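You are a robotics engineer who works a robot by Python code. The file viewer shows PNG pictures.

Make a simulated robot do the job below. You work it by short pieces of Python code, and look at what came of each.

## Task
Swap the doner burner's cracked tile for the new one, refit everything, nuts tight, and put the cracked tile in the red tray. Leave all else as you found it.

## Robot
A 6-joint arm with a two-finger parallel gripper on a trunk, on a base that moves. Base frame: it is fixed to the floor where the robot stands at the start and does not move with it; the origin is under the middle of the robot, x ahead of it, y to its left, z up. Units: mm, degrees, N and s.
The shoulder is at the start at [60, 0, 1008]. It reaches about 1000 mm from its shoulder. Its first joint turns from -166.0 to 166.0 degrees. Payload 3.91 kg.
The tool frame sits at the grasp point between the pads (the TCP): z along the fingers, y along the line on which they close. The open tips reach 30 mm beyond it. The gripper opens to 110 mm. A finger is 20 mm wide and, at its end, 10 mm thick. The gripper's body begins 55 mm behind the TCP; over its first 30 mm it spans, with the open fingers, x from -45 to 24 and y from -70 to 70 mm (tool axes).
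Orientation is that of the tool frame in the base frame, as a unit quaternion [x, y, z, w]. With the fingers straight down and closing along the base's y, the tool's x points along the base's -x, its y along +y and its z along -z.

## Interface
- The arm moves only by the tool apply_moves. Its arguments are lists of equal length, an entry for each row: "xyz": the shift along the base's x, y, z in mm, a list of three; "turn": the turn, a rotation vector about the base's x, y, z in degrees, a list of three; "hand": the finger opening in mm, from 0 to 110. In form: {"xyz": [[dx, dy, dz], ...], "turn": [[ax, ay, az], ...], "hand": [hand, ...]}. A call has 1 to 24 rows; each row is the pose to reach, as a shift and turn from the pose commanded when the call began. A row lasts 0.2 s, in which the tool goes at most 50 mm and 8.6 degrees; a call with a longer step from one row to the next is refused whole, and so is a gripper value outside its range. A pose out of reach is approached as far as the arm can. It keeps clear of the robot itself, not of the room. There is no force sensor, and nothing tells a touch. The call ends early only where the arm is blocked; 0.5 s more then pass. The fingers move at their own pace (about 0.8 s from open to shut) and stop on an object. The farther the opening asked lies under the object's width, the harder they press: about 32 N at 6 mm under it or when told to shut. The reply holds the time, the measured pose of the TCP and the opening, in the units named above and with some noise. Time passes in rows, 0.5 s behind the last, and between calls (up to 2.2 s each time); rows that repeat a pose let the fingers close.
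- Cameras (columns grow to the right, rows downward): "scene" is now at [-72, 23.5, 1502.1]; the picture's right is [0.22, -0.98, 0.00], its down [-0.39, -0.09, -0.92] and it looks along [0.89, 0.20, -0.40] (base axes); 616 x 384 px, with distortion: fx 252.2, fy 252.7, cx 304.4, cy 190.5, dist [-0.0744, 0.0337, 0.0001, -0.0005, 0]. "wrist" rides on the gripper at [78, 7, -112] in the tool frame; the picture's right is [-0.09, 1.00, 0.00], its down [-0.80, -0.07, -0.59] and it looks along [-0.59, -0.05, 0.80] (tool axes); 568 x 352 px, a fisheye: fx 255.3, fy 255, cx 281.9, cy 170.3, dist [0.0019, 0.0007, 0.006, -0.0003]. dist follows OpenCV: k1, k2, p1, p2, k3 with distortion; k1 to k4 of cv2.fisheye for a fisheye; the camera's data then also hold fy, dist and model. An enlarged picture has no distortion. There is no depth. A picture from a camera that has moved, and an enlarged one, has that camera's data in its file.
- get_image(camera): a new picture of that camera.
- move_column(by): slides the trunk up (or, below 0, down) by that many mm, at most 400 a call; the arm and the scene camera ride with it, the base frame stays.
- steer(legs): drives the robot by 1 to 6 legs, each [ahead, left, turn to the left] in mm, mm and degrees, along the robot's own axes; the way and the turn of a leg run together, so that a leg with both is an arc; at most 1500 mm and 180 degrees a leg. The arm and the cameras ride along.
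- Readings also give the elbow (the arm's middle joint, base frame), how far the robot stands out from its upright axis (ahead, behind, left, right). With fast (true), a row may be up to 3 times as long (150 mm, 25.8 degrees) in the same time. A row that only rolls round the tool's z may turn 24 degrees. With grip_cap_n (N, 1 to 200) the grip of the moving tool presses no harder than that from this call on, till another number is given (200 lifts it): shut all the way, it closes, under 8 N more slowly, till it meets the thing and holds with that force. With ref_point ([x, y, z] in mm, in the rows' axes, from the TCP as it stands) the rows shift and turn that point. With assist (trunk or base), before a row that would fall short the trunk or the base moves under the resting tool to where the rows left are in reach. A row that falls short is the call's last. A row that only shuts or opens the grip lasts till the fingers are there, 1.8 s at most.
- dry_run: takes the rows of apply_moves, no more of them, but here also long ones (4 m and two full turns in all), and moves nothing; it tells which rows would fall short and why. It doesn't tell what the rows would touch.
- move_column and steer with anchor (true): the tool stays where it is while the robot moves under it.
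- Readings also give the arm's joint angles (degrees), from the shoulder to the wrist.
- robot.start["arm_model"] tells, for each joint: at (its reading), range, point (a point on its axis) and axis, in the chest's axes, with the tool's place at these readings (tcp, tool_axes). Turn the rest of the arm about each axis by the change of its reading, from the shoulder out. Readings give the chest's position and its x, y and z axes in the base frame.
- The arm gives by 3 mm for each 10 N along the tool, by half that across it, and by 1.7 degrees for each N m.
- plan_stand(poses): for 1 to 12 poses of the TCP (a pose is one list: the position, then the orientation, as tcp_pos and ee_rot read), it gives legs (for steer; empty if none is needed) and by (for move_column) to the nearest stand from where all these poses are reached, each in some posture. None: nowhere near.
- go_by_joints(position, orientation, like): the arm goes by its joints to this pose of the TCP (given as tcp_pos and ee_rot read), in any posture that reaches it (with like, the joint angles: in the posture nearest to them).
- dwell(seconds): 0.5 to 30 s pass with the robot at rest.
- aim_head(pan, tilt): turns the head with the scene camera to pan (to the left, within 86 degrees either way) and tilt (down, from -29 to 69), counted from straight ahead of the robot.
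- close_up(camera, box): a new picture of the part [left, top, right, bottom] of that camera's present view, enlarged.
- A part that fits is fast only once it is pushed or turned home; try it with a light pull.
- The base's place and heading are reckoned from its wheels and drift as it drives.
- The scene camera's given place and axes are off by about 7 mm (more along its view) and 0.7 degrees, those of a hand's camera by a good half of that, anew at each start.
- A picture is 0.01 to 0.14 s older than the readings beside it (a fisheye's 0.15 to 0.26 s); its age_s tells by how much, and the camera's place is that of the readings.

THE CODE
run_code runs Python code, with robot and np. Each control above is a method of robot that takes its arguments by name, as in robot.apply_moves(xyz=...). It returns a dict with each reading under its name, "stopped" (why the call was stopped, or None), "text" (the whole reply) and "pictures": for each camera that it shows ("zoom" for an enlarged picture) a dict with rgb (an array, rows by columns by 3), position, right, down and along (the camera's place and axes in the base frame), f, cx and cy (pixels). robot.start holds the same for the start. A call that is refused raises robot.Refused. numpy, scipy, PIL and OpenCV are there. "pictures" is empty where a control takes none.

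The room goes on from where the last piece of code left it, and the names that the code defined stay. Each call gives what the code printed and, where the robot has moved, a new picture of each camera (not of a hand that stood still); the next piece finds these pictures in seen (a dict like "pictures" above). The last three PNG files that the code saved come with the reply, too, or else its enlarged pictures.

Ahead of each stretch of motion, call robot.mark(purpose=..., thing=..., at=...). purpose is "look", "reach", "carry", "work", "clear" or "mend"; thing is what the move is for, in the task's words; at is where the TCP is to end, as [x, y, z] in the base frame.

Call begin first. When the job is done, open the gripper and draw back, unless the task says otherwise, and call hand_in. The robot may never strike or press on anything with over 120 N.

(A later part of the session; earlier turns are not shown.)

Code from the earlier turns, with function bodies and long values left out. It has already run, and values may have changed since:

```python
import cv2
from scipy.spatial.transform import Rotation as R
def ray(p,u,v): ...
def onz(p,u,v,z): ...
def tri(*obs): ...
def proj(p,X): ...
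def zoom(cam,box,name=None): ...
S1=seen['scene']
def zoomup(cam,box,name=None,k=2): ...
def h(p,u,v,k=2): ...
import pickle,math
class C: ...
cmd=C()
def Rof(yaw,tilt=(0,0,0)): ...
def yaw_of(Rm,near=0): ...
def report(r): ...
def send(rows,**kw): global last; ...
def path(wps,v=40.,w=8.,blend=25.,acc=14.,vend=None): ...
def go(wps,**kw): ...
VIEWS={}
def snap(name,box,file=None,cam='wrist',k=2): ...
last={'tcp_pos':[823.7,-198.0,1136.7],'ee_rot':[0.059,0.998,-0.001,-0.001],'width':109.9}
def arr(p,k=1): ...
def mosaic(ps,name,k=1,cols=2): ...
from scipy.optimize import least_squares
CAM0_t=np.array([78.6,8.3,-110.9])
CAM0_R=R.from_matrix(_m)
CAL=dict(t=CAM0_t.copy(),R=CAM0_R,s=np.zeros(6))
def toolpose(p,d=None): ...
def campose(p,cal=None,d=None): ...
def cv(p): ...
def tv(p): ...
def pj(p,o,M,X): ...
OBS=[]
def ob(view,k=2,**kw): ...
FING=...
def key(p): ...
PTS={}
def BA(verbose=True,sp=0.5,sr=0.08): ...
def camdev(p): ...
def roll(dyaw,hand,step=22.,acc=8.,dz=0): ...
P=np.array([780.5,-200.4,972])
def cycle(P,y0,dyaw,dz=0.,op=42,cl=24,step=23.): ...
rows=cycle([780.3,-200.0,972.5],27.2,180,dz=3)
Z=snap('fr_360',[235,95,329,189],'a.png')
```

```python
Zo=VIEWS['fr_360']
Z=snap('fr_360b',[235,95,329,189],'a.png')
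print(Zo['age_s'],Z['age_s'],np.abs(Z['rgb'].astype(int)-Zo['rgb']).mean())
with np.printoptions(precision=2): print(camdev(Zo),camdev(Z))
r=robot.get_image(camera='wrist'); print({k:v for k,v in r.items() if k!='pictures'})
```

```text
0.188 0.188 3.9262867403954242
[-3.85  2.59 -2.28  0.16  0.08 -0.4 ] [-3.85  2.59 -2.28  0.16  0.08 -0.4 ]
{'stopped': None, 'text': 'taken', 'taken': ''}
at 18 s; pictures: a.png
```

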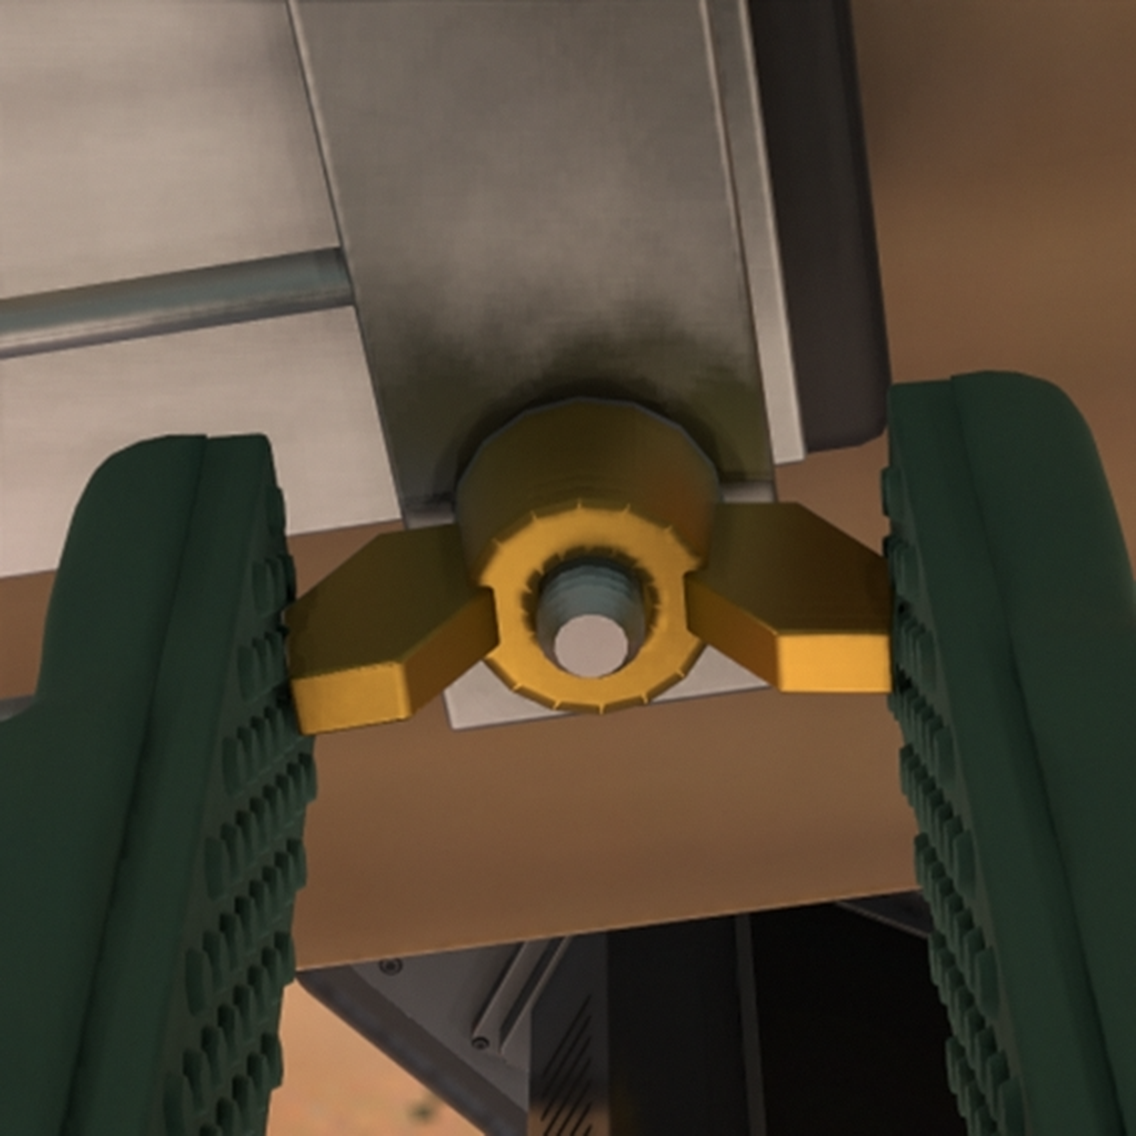

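```python
def ease(rows):
    "split the last step so that the move dies away before the pictures"
    a=rows[-2] if len(rows)>1 else (cmd.p,cmd.yaw,cmd.hand,cmd.tilt); b=rows[-1]
    ta=a[3] if len(a)>3 else cmd.tilt; tb=b[3] if len(b)>3 else cmd.tilt
    f=.97
    return rows[:-1]+[(np.array(a[0])*(1-f)+np.array(b[0])*f,a[1]*(1-f)+b[1]*f,b[2],np.array(ta)*(1-f)+np.array(tb)*f),b]
def go(wps,settle=True,**kw):
    sk={k:kw.pop(k) for k in ('grip_cap_n','fast') if k in kw}
    rows=path(wps,**kw)
    return send(ease(rows) if settle else rows,**sk)
r=send(ease(cycle([780.3,-200.0,973],27.2,180,dz=2.5)))
Z=snap('fr_540',[235,95,329,189],'a.png')
with np.printoptions(precision=2): print(camdev(Z))
```

```text
t 24.4 cmd [ 780.3 -200.   975.5] yaw 207.2 | read-cmd [-2.2  1.  -0.9] rot [0.31, 0.19, -0.27] w 32.7 j [-56.3, 24.5, 0.0, 98.9, 0.4, 56.3, -157.5] col 117.0  
[-2.94  2.45 -0.98  0.24  0.18 -0.18]
at 24 s; pictures: scene, wrist, a.png
```

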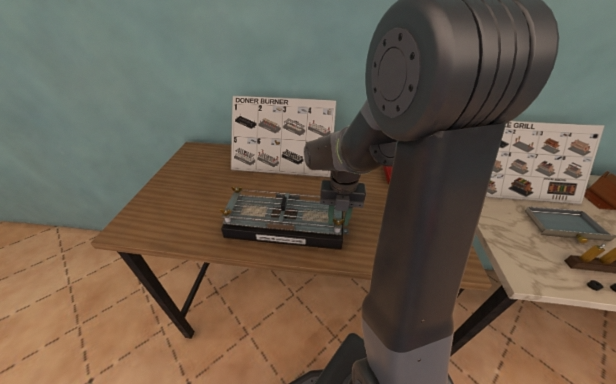

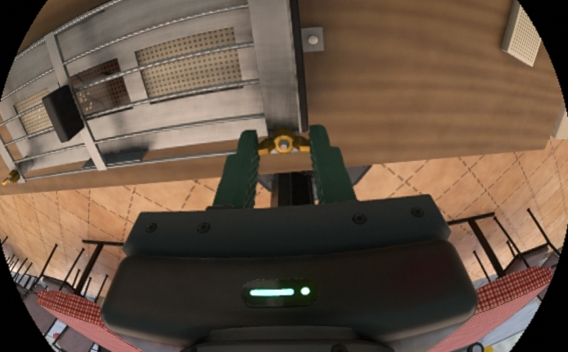

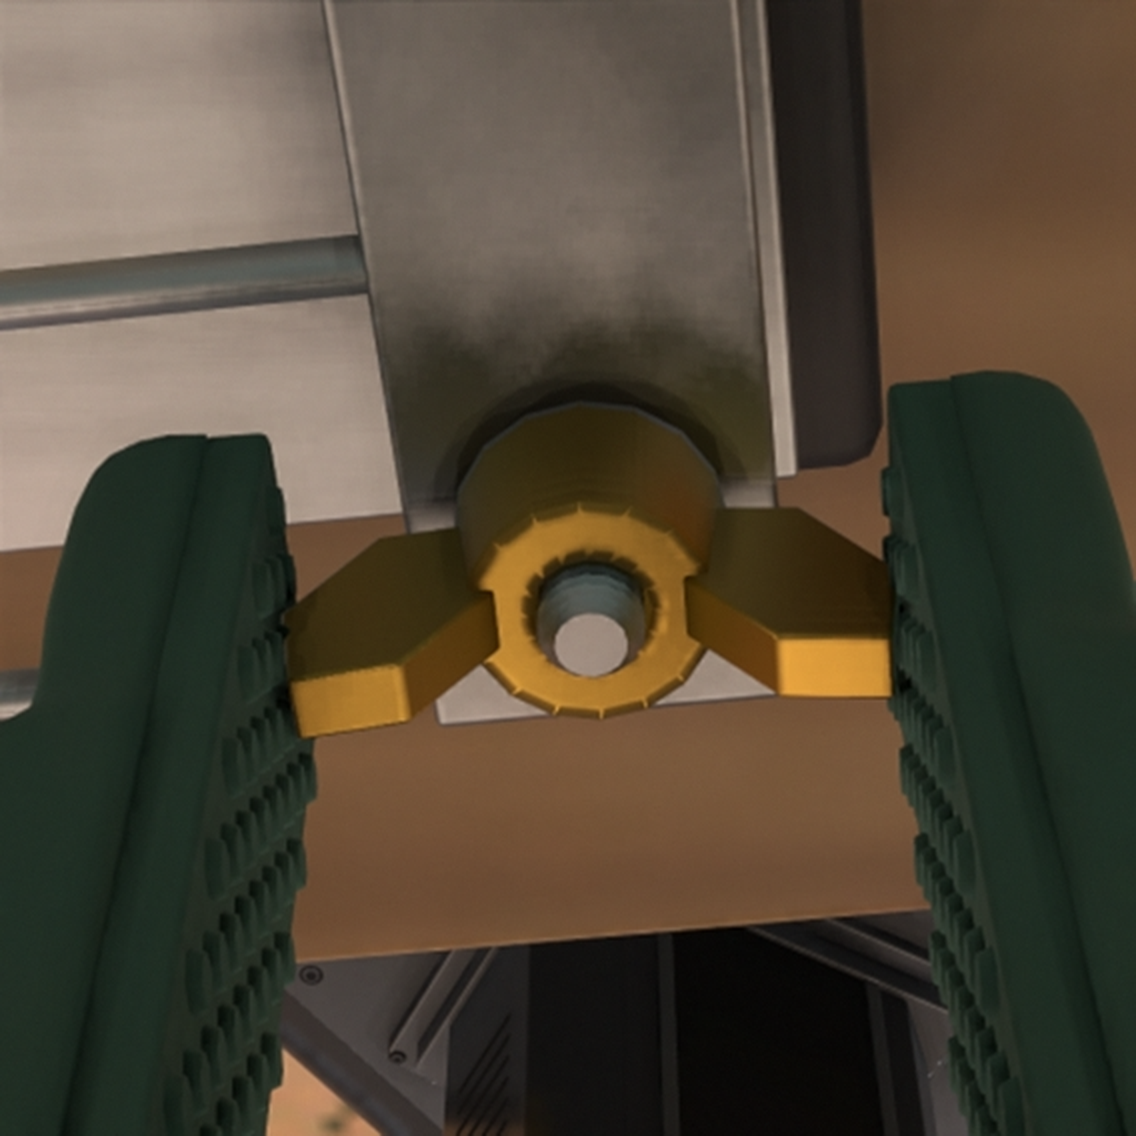

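```python
ob('fr_540',FR=(591,644),barFRin=(440,724),frameFR=(797,474))
snap('fr_540b',[130,0,340,130],'c.png')
snap('fr_540c',[20,40,150,180],'b.png')
r=send(ease(cycle([780.0,-199.9,973.3],27.2,180,dz=2.7)))
Z=snap('fr_720',[235,95,329,189],'a.png')
with np.printoptions(precision=2): print(camdev(Z))
```

```text
t 30.5 cmd [ 780.  -199.9  976. ] yaw 207.2 | read-cmd [-0.5  1.1 -1. ] rot [0.08, 0.14, -0.24] w 32.7 j [-56.3, 24.6, 0.0, 98.7, 0.4, 56.8, -157.6] col 117.0  
[-3.31  2.59 -2.43 -0.05  0.42 -0.18]
at 30 s; pictures: scene, wrist, c.png, b.png, a.png
```

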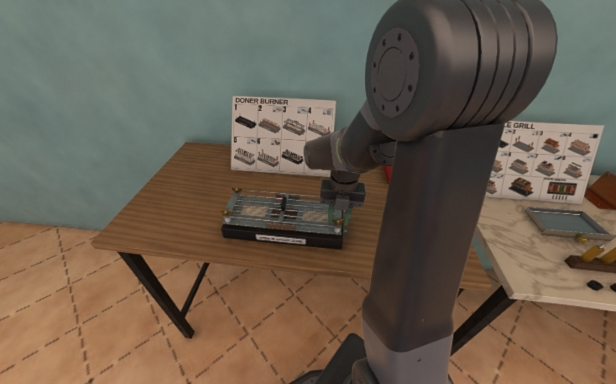

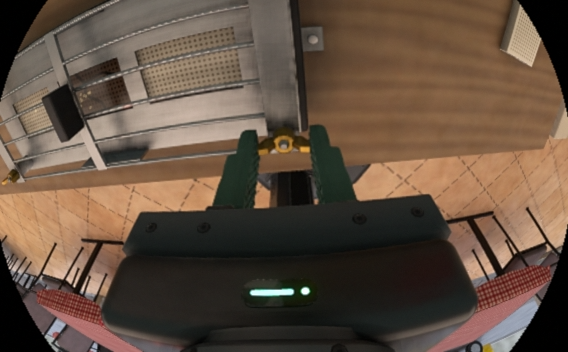

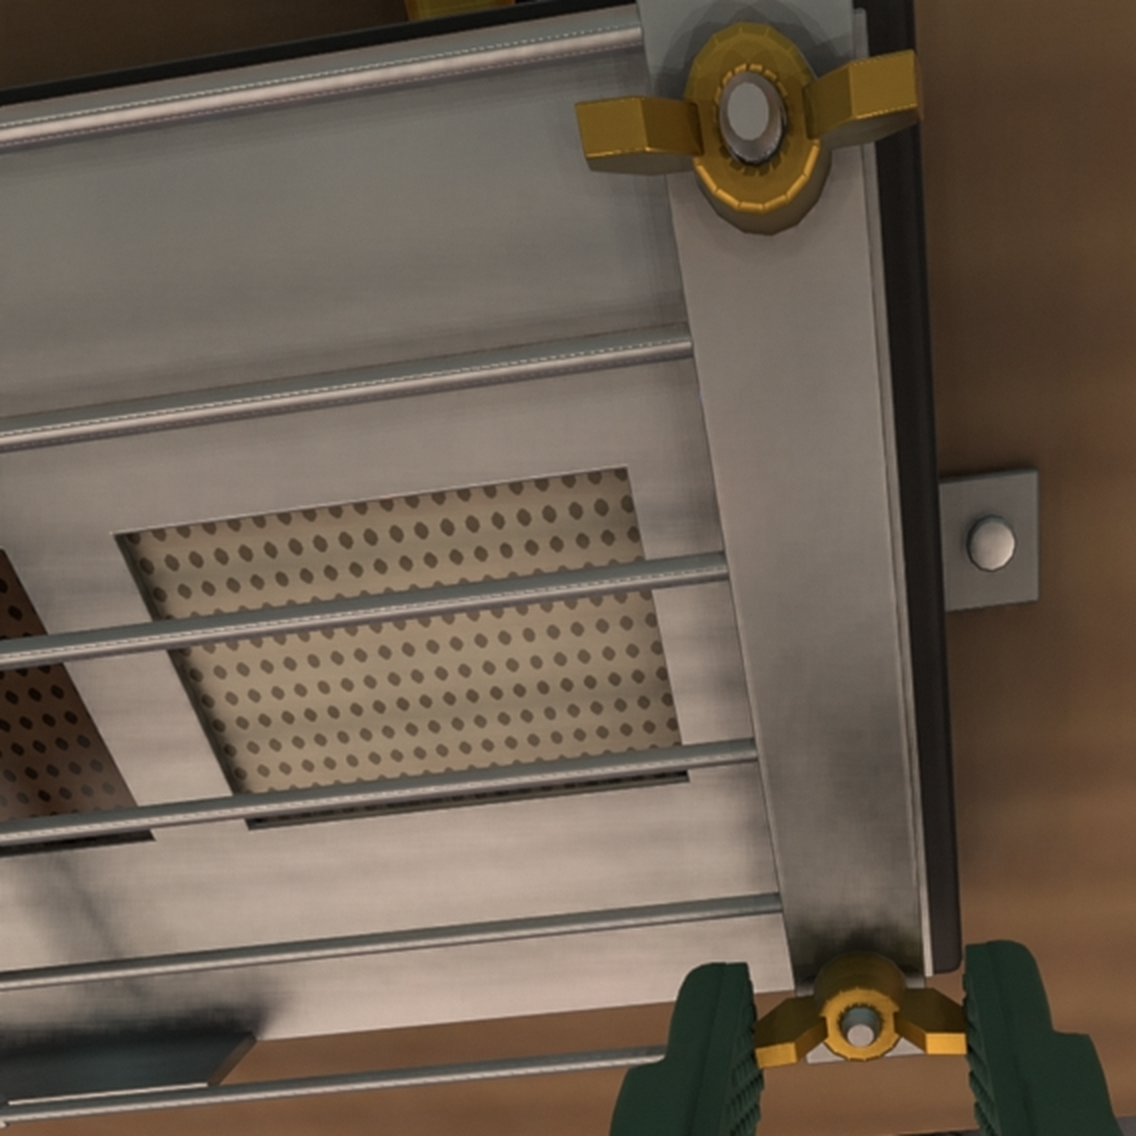

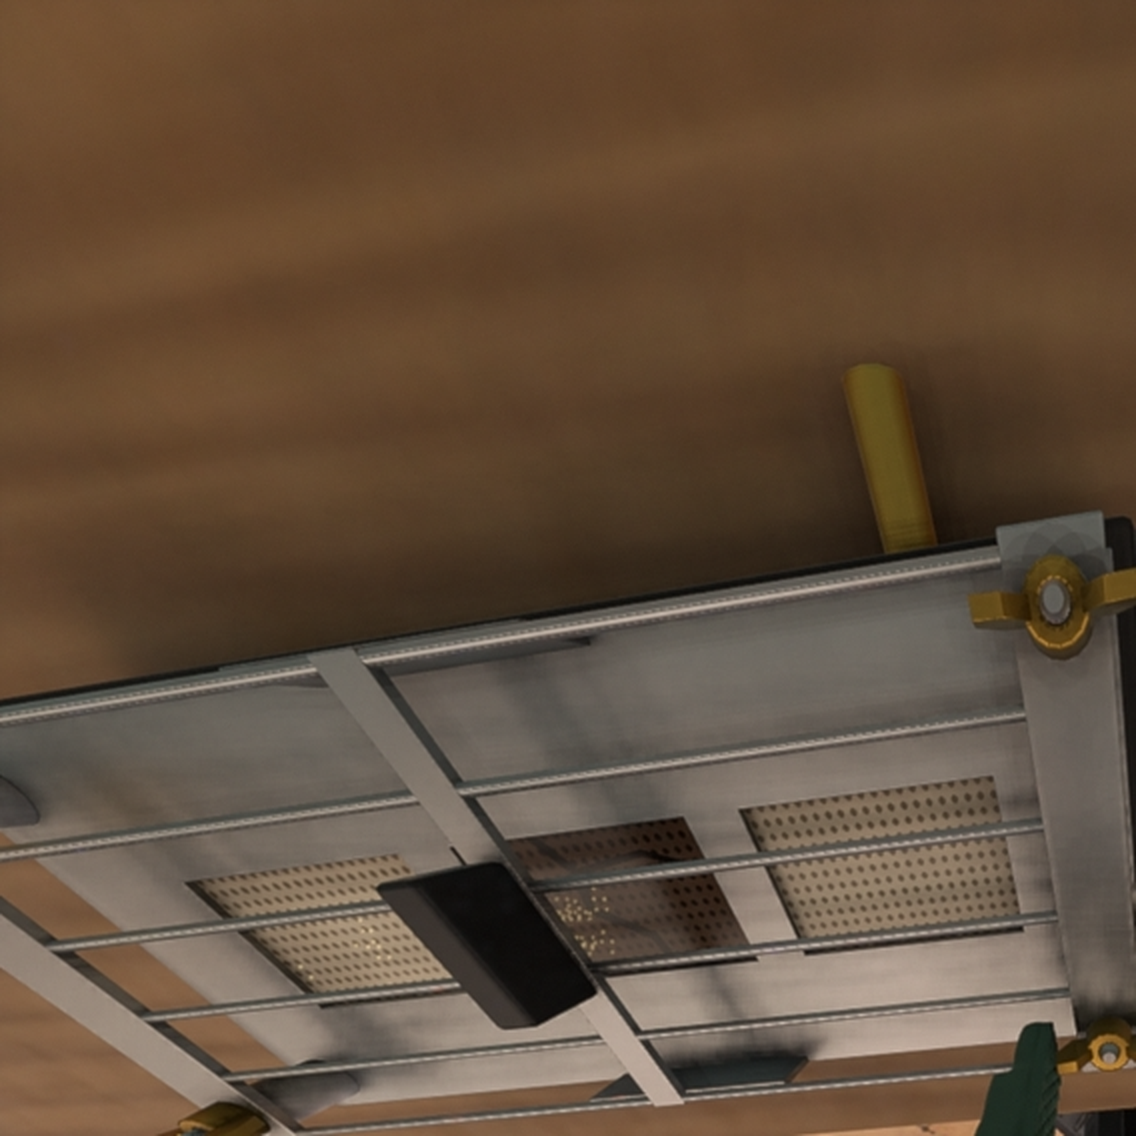

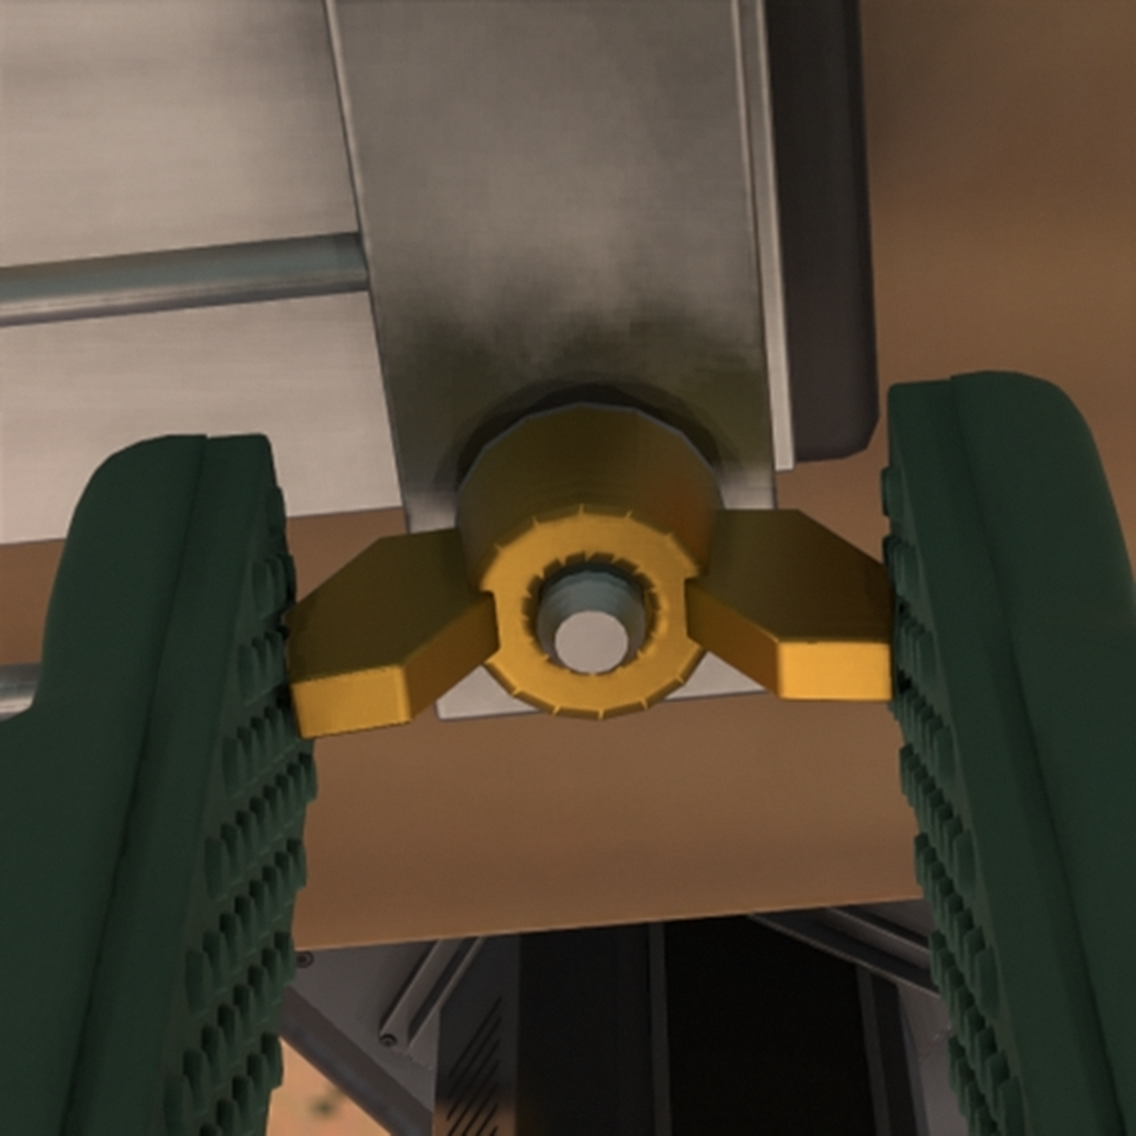

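```python
ob('fr_540b',BR=(747,110),bolt=(992,544),winBR=(626,466),winFR=(689,782),footF=(1038,601),w3BL=(114,534),w3FL=(247,829),w2FR=(155,840))
r=send(ease(cycle([780.0,-199.9,973.3],27.2,180,dz=5)))
Z=snap('fr_900',[235,95,329,189],'a.png',k=1)
```

```text
t 36.5 cmd [ 780.  -199.9  978.3] yaw 207.2 | read-cmd [-0.7  1.  -2.9] rot [0.28, -0.17, -0.27] w 32.7 j [-56.3, 24.2, 0.0, 99.2, 0.2, 56.1, -157.3] col 117.0
at 36 s; pictures: scene, wrist, a.png
```

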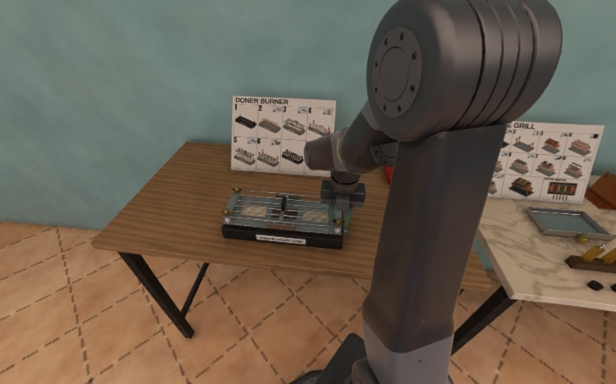

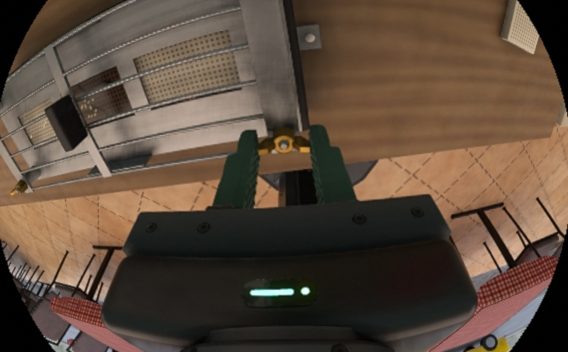

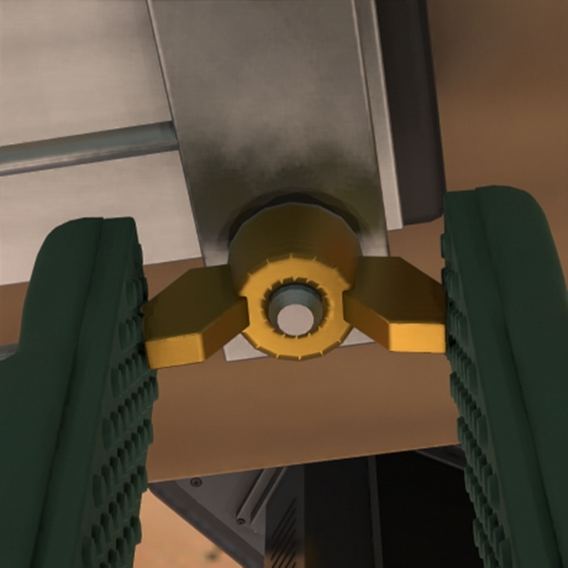

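```python
for n_ in('fr_above','fr_at','fr_180','fr_360','fr_540','fr_720','fr_900'): print(n_,VIEWS[n_]['age_s'])
print(seen['wrist']['age_s'],seen['scene']['age_s'])
Z=snap('s_fr900',[310,190,366,240],None,cam='scene')
mosaic([VIEWS['s_fr180'],Z],'b.png',k=2,cols=1)
print(last['text'])
```

```text
fr_above 0.165
fr_at 0.19
fr_180 0.194
fr_360 0.188
fr_540 0.185
fr_720 0.181
fr_900 0.177
0.177 0.045
time: 36.5
tcp_pos: [779.3, -198.9, 975.4]
ee_rot: [0.973, 0.233, 0.002, -0.002]
width: 32.7
joint angles: [-56.3, 24.2, 0.0, 99.2, 0.2, 56.1, -157.3]
elbow: [549.2, -370.8, 1421.0]
joints allow a turn about the tool's z of: [330.0, -10.0]
trunk travel left (down, up): [-423.0, 117.0]
robot x, y, heading: [398.5, -461.0, -6.6]
stands out: [434.0, 280.0, 396.0, 280.0]
chest position: [405.9, -459.1, 1008.7]
chest axes: [[0.9932, -0.1168, -0.0005], [0.1168, 0.9932, -0.0024], [0.0008, 0.0023, 1.0]]
head pan, tilt: [39.9, 40.0]
at 36 s; pictures: b.png
```

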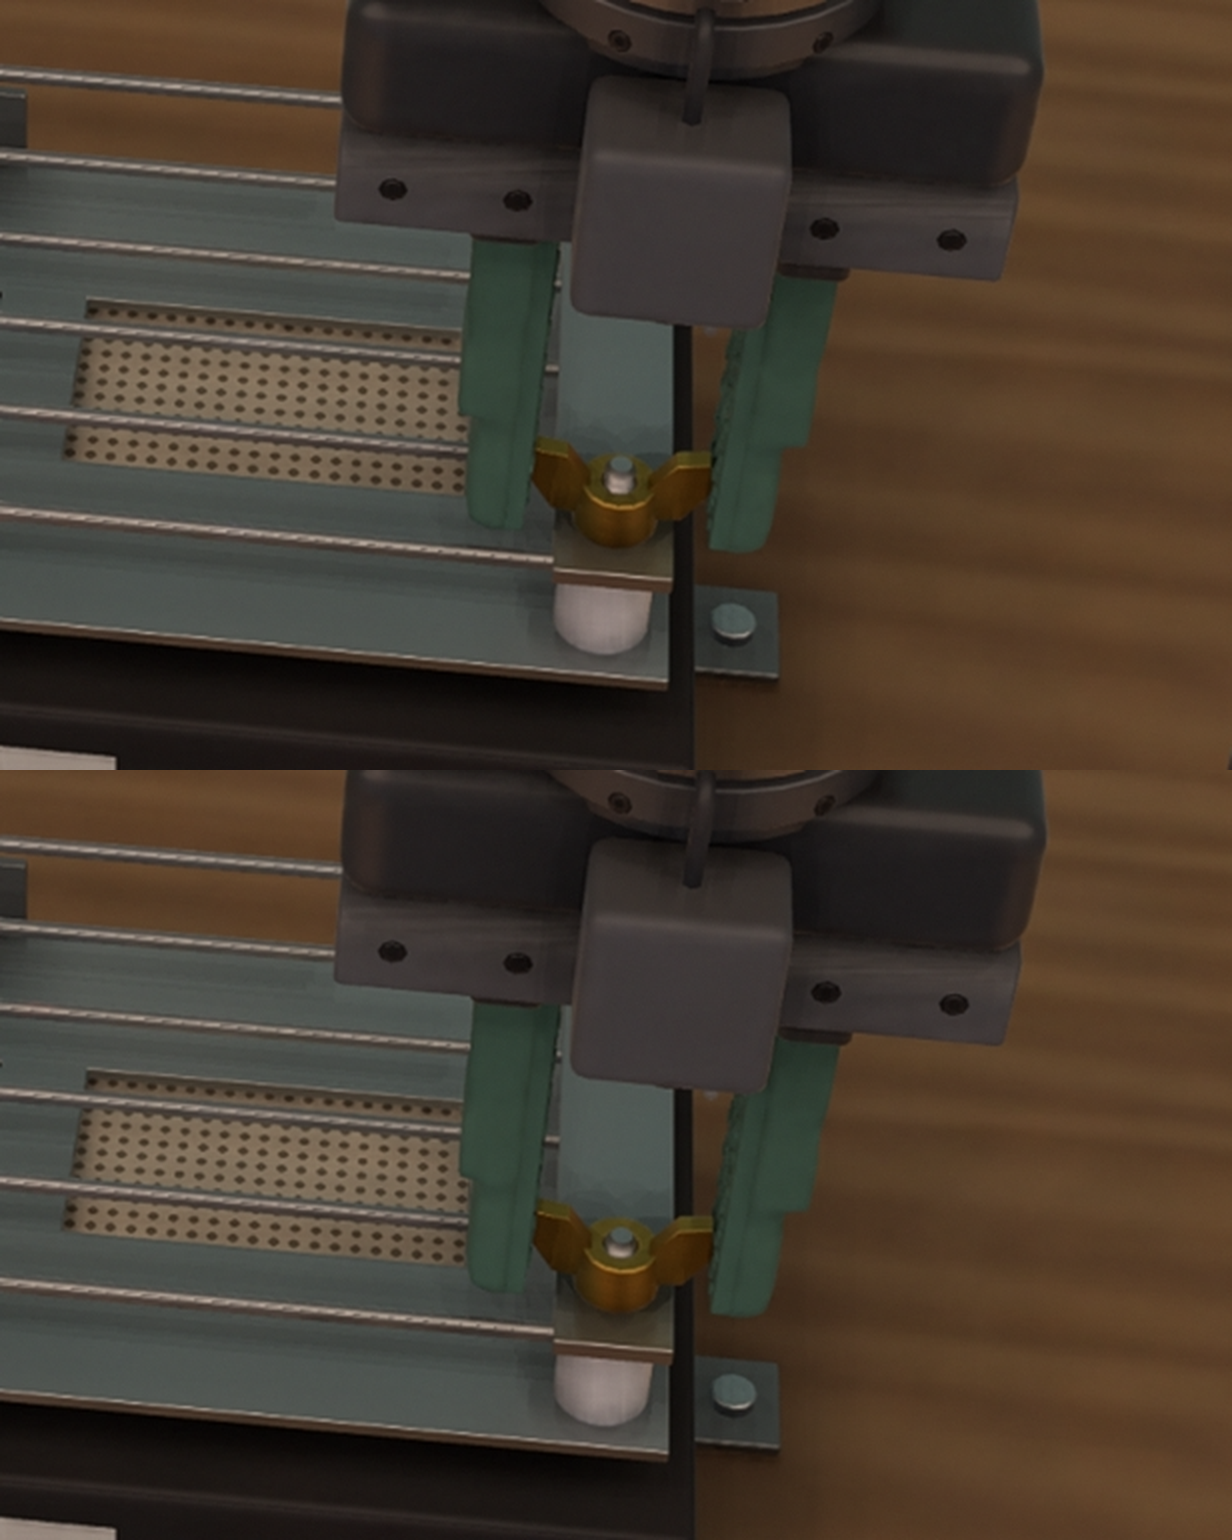

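```python
def gray(p): return cv2.cvtColor(p['rgb'],cv2.COLOR_RGB2GRAY).astype(np.float32)
def match(A,B,box,rad=30):
    "shift of the patch box=(l,t,r,b) of picture A in picture B, subpixel"
    l,t,r_,b=box;T=gray(A)[t:b,l:r_];G=gray(B);l0,t0=max(l-rad,0),max(t-rad,0)
    M=cv2.matchTemplate(G[t0:b+rad,l0:r_+rad],T,cv2.TM_CCOEFF_NORMED);y,x=np.unravel_index(M.argmax(),M.shape)
    dx=dy=0
    if 0<x<M.shape[1]-1: dx=.5*(M[y,x-1]-M[y,x+1])/(M[y,x-1]-2*M[y,x]+M[y,x+1])
    if 0<y<M.shape[0]-1: dy=.5*(M[y-1,x]-M[y+1,x])/(M[y-1,x]-2*M[y,x]+M[y+1,x])
    return np.array([x+dx+l0-l,y+dy+t0-t]),float(M.max())
ref=VIEWS['s_fr180']
def nutrise(Z):
    a,_=match(ref,Z,(275,225,345,270)); b,_=match(ref,Z,(350,292,395,345)); return (b[1]-a[1])
print('2.5 turns',nutrise(VIEWS['s_fr900']))
prev=nutrise(VIEWS['s_fr900']);ims=[];half=5
for i in range(3):
    r=send(ease(cycle([780.0,-199.9,971+.5*half],27.2,180,dz=5.5)));half+=1
    Zs=snap('s_tmp',[310,190,366,240],None,cam='scene');ims.append(snap('fr_h%d'%half,[235,95,329,189]))
    n_=nutrise(Zs);print(half/2,'turns, rise px',round(n_,2),'step',round(n_-prev,2))
    if abs(n_-prev-0.75)>1.2: break
    prev=n_
mosaic(ims,'a.png',cols=len(ims))
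```

```text
2.5 turns 3.3537140786647797
t 42.4 cmd [ 780.  -199.9  979. ] yaw 207.2 | read-cmd [-2.9 -0.1 -3.1] rot [0.14, 0.39, -0.49] w 32.7 j [-56.2, 24.4, 0.0, 98.7, 0.5, 56.9, -157.6] col 117.0  
3.0 turns, rise px 4.38 step 1.02
t 48.5 cmd [ 780.  -199.9  979.5] yaw 207.2 | read-cmd [-2.9  0.  -3.6] rot [-0.0, -0.0, -0.13] w 32.7 j [-56.4, 24.3, 0.0, 98.9, 0.1, 56.5, -157.5] col 117.0  
3.5 turns, rise px 5.27 step 0.89
t 54.6 cmd [ 780.  -199.9  980. ] yaw 207.2 | read-cmd [-2.7  1.  -3.4] rot [0.36, -0.03, -0.24] w 32.7 j [-56.3, 24.2, 0.0, 98.9, 0.3, 56.6, -157.6] col 117.0  
4.0 turns, rise px 6.31 step 1.04
at 55 s; pictures: scene, wrist, a.png
```

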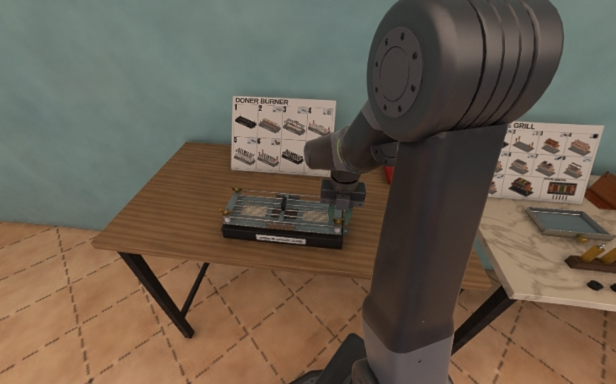

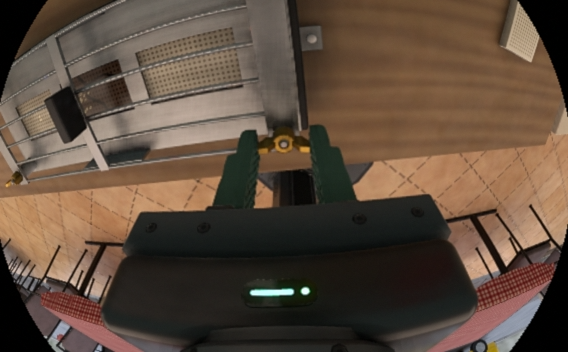

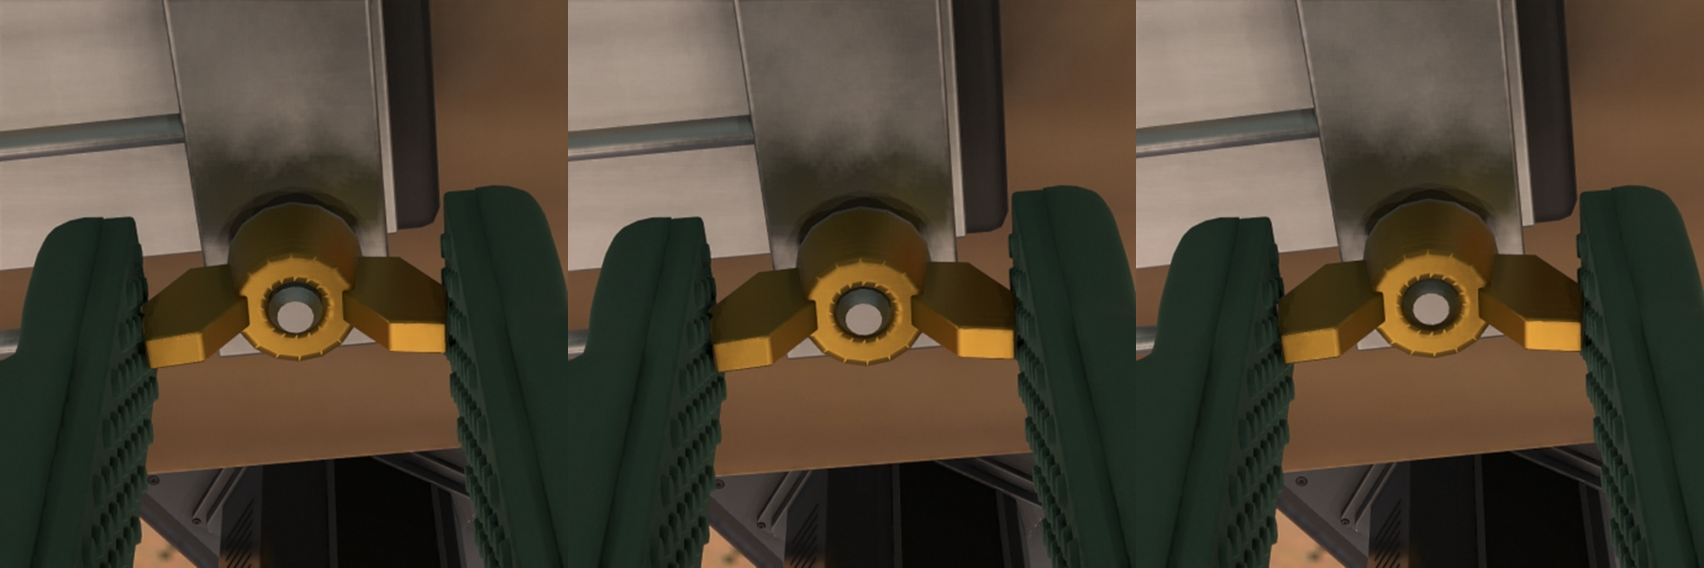

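```python
import time
t0=time.time()
prev=n_;ims=[]
for i in range(8):
    r=send(ease(cycle([780.0,-199.9,971+.5*half],27.2,180,dz=5.0)));half+=1
    Zs=snap('s_tmp',[310,190,366,240],None,cam='scene')
    n_=nutrise(Zs);print(half/2,'turns, rise px',round(n_,2),'step',round(n_-prev,2))
    if abs(n_-prev-0.92)>1.0: break
    prev=n_
print(time.time()-t0)
snap('fr_h%d'%half,[235,95,329,189],'a.png',k=1); arr(Zs).save('b.png')
```

```text
t 60.7 cmd [ 780.  -199.9  980. ] yaw 207.2 | read-cmd [-2.2  0.1 -0.1] rot [0.25, -0.06, 0.21] w 32.7 j [-56.2, 23.9, 0.0, 98.4, 0.2, 57.4, -158.0] col 117.0  
4.5 turns, rise px 6.74 step 0.44
t 66.8 cmd [ 780.  -199.9  980.5] yaw 207.2 | read-cmd [-2.7 -0.1 -0.1] rot [0.11, 0.03, 0.34] w 32.6 j [-56.3, 23.9, 0.0, 98.4, 0.2, 57.5, -158.0] col 117.0  
5.0 turns, rise px 6.19 step -0.55
12.452369213104248
at 67 s; pictures: scene, wrist, a.png, b.png
```

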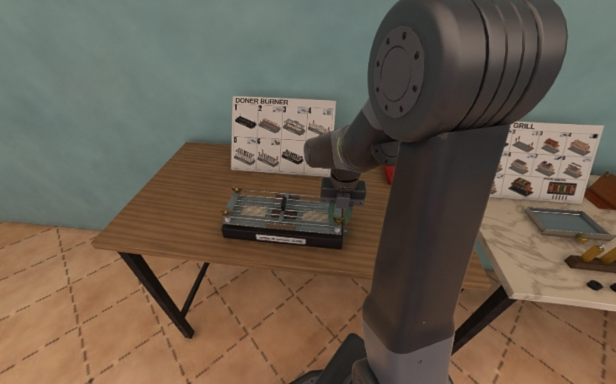

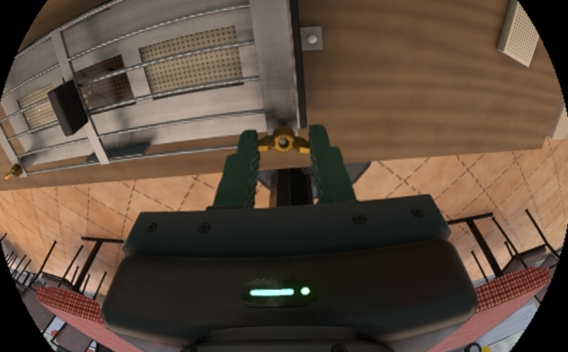

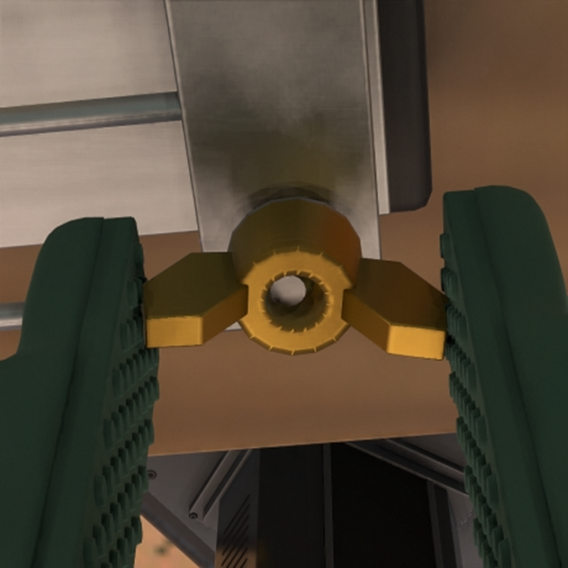

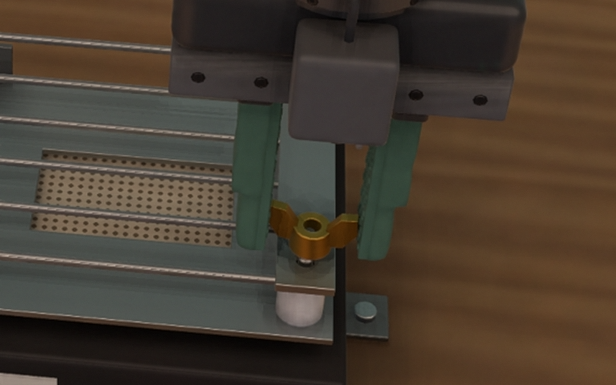

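```python
for o in list(OBS):
    if o[0]=='fr_180': OBS.remove(o)
def BA(verbose=True):
    names=sorted({o[1] for o in OBS}); kv={}
    for o in OBS:
        if VIEWS[o[0]]['cam']=='wrist': kv.setdefault(key(VIEWS[o[0]]),VIEWS[o[0]])
    keys=list(kv)
    X0=[]
    for n_ in names:
        if n_ not in PTS:
            oo=[(cv(VIEWS[o[0]]),o[2],o[3]) for o in OBS if o[1]==n_]
            PTS[n_]=tri(*oo)[0] if len(oo)>1 else onz(*oo[0],910)
        X0.append(PTS[n_])
    pri={}
    for k,p in kv.items():
        P0,y0,t0=p['cmd']; dr=np.r_[p['read'][0]-P0,(R.from_quat(p['read'][1])*Rof(y0,t0).inv()).as_rotvec(degrees=True)] if 'read' in p else np.array([-1.,0.5,0,0,0,0])
        pri[k]=(dr,np.array(LOOSE.get(k,[.7,.7,.7,.15,.15,.25])))
    x0=np.r_[np.zeros(15),np.ravel([pri[k][0] for k in keys]),np.ravel(X0)]
    def unpack(x):
        cal=dict(t=CAM0_t+x[:3],R=R.from_rotvec(x[3:6],degrees=True)*CAM0_R,s=x[6:12])
        return cal,x[12:15],{k:x[15+6*i:21+6*i] for i,k in enumerate(keys)},dict(zip(names,x[15+6*len(keys):].reshape(-1,3)))
    def res(x,det=False):
        cal,fg,D,X=unpack(x); out=[];lab=[];cp={}
        for v_,n_,u,v in OBS:
            p=VIEWS[v_]
            if v_ not in cp:
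                if p['cam']=='scene':
                    q=dict(p);q.update({k:S1[k] for k in('position','right','down','along')}); cp[v_]=campose(q,cal)
                else: cp[v_]=campose(p,cal,D[key(p)])
            e=pj(p,*cp[v_],X[n_])-[u,v]; out+=list(e/(1.2 if p['cam']=='wrist' else 1.5)); lab.append((v_,n_,e))
        for v_,sy,sx,w_,u,v in FING:
            e=pj(VIEWS[v_],cal['t'],cal['R'].as_matrix(),[(10+fg[0])*sx,sy*(w_/2+fg[1]),30+fg[2]])-[u,v]; out+=list(e/2.); lab.append((v_,'f',e))
        out+=list(x[:3]/3)+list(x[3:6]/.4)+list(x[6:9]/6)+list(x[9:12]/.7)+list(fg/.5)
        for k in keys: out+=list((D[k]-pri[k][0])/pri[k][1])
        for g in (('FR','BR','FL','BL'),[n_ for n_ in names if n_[0]=='w' or n_.startswith('frame')],[n_ for n_ in names if n_.startswith('bar')]):
            zs=[X[k][2] for k in g]; out+=list((np.array(zs)-np.mean(zs))/.4)
        out+=list((X['FR']+X['BL']-X['FL']-X['BR'])[:2]/.1)+[(np.linalg.norm(X['FR']-X['BL'])-np.linalg.norm(X['FL']-X['BR']))/.1]
        return lab if det else np.array(out)
    so=least_squares(res,x0,loss='soft_l1',f_scale=2.)
    cal,fg,D,X=unpack(so.x); CAL.update(cal); PTS.update(X)
    for p in VIEWS.values():
        if p['cam']=='wrist' and key(p) in D: p['d']=D[key(p)]
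    sd=np.sqrt(np.diag(np.linalg.pinv(so.jac.T@so.jac)))
    with np.printoptions(precision=2):
        print('cost',so.cost,'cam dt',so.x[:3],'dr',so.x[3:6],'sd',sd[:6],'scene',so.x[6:12],'fing',fg)
        if verbose:
            for k in keys: print(np.array(k[0]),k[1],D[k],'read',pri[k][0])
        for i,n_ in enumerate(names):
            if verbose or len(n_)==2: print(n_,X[n_],sd[15+6*len(keys)+3*i:][:3])
        for l in res(so.x,True):
            if np.abs(l[2]).max()>3: print('  resid',l)
LOOSE={key(VIEWS['fr_above']):[1,1,2.5,.2,.2,.8],key(VIEWS['fr_at']):[.8,.8,1.5,.15,.15,.3],key(VIEWS['fr_540']):[.7,.7,.7,.15,.15,.8]}
VIEWS['fr_540']['cmd'][0][0]+=0.01  # own pose key
for n_ in('fr_540b','fr_540c'): VIEWS[n_]['cmd'][0][0]+=0.01
LOOSE[key(VIEWS['fr_540'])]=[.7,.7,.7,.15,.15,.8]
BA()
def setframe():
    global BC,BYAW,U,V
    BC=np.mean([PTS[k] for k in('FR','BR','FL','BL')],0);BC[2]=0
    V=PTS['FL']+PTS['BL']-PTS['FR']-PTS['BR'];V[2]=0;print('len',np.linalg.norm(V)/2,np.linalg.norm(PTS['BR']-PTS['FR']));V/=np.linalg.norm(V);U=np.array([V[1],-V[0],0]);BYAW=math.degrees(math.atan2(U[1],U[0]));print(BC,BYAW)
setframe()
def B(u,v,z): return BC+u*U+v*V+[0,0,z]
def toB(X): return np.array([(X-BC)@U,(X-BC)@V,X[2]])
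S1['cam']='scene';Sc=cv(S1)
for n_,uv in dict(cardL=(231,171),cardR=(331,177),tabFL=(93,243),tabBL=(187,143),tabF=(380,276),trayFL=(388,183),trayFR=(424,186)).items(): print(n_,toB(onz(Sc,*uv,850)))
Zt=cv(VIEWS['newtile']);print([toB(onz(*h(Zt,*uv),862)) for uv in[(322,360),(666,398),(814,770),(526,744)]],toB(onz(*h(Zt,708,362),850)))
print('shoulder',toB(np.array([466,-468,0.])))
```

```text
cost 15.960354622620539 cam dt [ 3.94 -2.24 -5.29] dr [-0.01  0.15  0.03] sd [0.61 0.44 0.85 0.11 0.17 0.14] scene [ 3.53  1.9  -6.27 -0.24 -0.37  0.51] fing [-0.4   0.57  0.07]
[ 824.9 -199.  1135.5] -6.7 [-0.7   0.2   0.1  -0.04  0.04  0.05] read [-1.   0.5  0.   0.   0.   0. ]
[ 783.3 -198.5 1005. ] 26.5 [-1.63  0.35 -0.21 -0.   -0.05 -0.05] read [-1.1   0.3  -0.6  -0.11 -0.03 -0.04]
[ 780.1 -199.7  972. ] 27.2 [-2.44  1.18  0.27 -0.02 -0.35 -0.01] read [-1.7   0.   -0.2  -0.03 -0.36 -0.02]
[ 780.31 -200.    975.5 ] 207.2 [-1.77  0.49 -1.06  0.27  0.15 -1.23] read [-2.21  1.   -0.9   0.31  0.19 -0.27]
BL [720.51 139.52 952.63] [1.56 2.03 1.27]
BR [ 870.52 -152.02  952.52] [0.72 0.63 1.27]
FL [628.43  92.14 952.66] [1.54 1.98 1.26]
FR [ 778.44 -199.4   952.84] [0.48 0.47 1.15]
FRwingL [ 771.03 -185.33  956.17] [0.52 0.5  1.28]
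FRwingR [ 785.63 -213.5   955.98] [0.54 0.47 1.28]
barFRin [ 761.42 -196.02  938.03] [0.48 0.48 1.2 ]
barFRout [ 771.15 -215.11  938.23] [0.51 0.48 1.27]
bolt [ 839.02 -204.07  855.49] [0.67 0.59 1.83]
footF [ 832.93 -217.73  852.54] [0.67 0.59 1.84]
frameFR [ 772.06 -216.95  910.16] [0.49 0.49 1.32]
w2FR [746.92 -75.62 910.32] [1.   1.02 1.42]
w3BL [796.33 -70.54 910.32] [0.88 1.02 1.42]
w3FL [755.01 -91.05 910.32] [0.93 0.93 1.42]
winBR [ 832.86 -141.38  910.45] [0.64 0.62 1.4 ]
winFR [ 791.39 -162.49  910.34] [0.56 0.56 1.39]
  resid ('fingL48', 'f', array([ 1.47, -3.07]))
len 327.8673375199328 103.55727934812131
[749.5 -29.9   0. ] 27.22794241177221
cardL [277.8 279.9 850. ]
cardR [ 286.8 -141.   850. ]
tabFL [-146.7  585.2  850. ]
tabBL [484.7 582.7 850. ]
tabF [-151.4 -290.8  850. ]
trayFL [ 275.4 -370.5  850. ]
trayFR [ 273.9 -513.8  850. ]
[array([ -12.6, -472.2,  862. ]), array([   0.4, -418.4,  862. ]), array([  86.2, -439.6,  862. ]), array([  73.7, -493.1,  862. ])] [   0.2 -418.7  850. ]
shoulder [-452.5 -259.8    0. ]
at 67 s; pictures: none, as the robot has not moved
```

```python
cmd.p=cmd.p+[-1.7,0.6,-0.2]   # bring my reckoning of the commanded pose onto the readings
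NB=[235,95,329,189]
NUT={'FR':(-75,-265),'BR':(75,-265),'FL':(-75,265),'BL':(75,265)}
SPC={'FR':(-25,-265),'BR':(25,-265),'FL':(-25,265),'BL':(25,265)}
Y0=27.2;Y1=207.2
p=cmd.p.copy();T=B(*NUT['FR'],886.8)
robot.mark(purpose='carry',thing='front right wing nut',at=T.tolist())
r=go([(p+[0,0,32],Y1,24),(B(*NUT['FR'],1010),Y1,24),(T,Y1,24)],blend=14,v=36,acc=9,vend=7)
Z=snap('nutFR_set',NB,'a.png')
Z=snap('s_tmp',[305,188,375,250],'b.png',cam='scene')
```

```text
t 69.4 cmd [ 804.  -299.9  886.8] yaw 207.2 | read-cmd [ 2.6 -1.7  0.1] rot [-0.14, 0.08, -0.02] w 32.6 j [-42.7, 31.3, 0.0, 108.9, -0.1, 39.7, -171.1] col 117.0
at 69 s; pictures: scene, wrist, a.png, b.png
```

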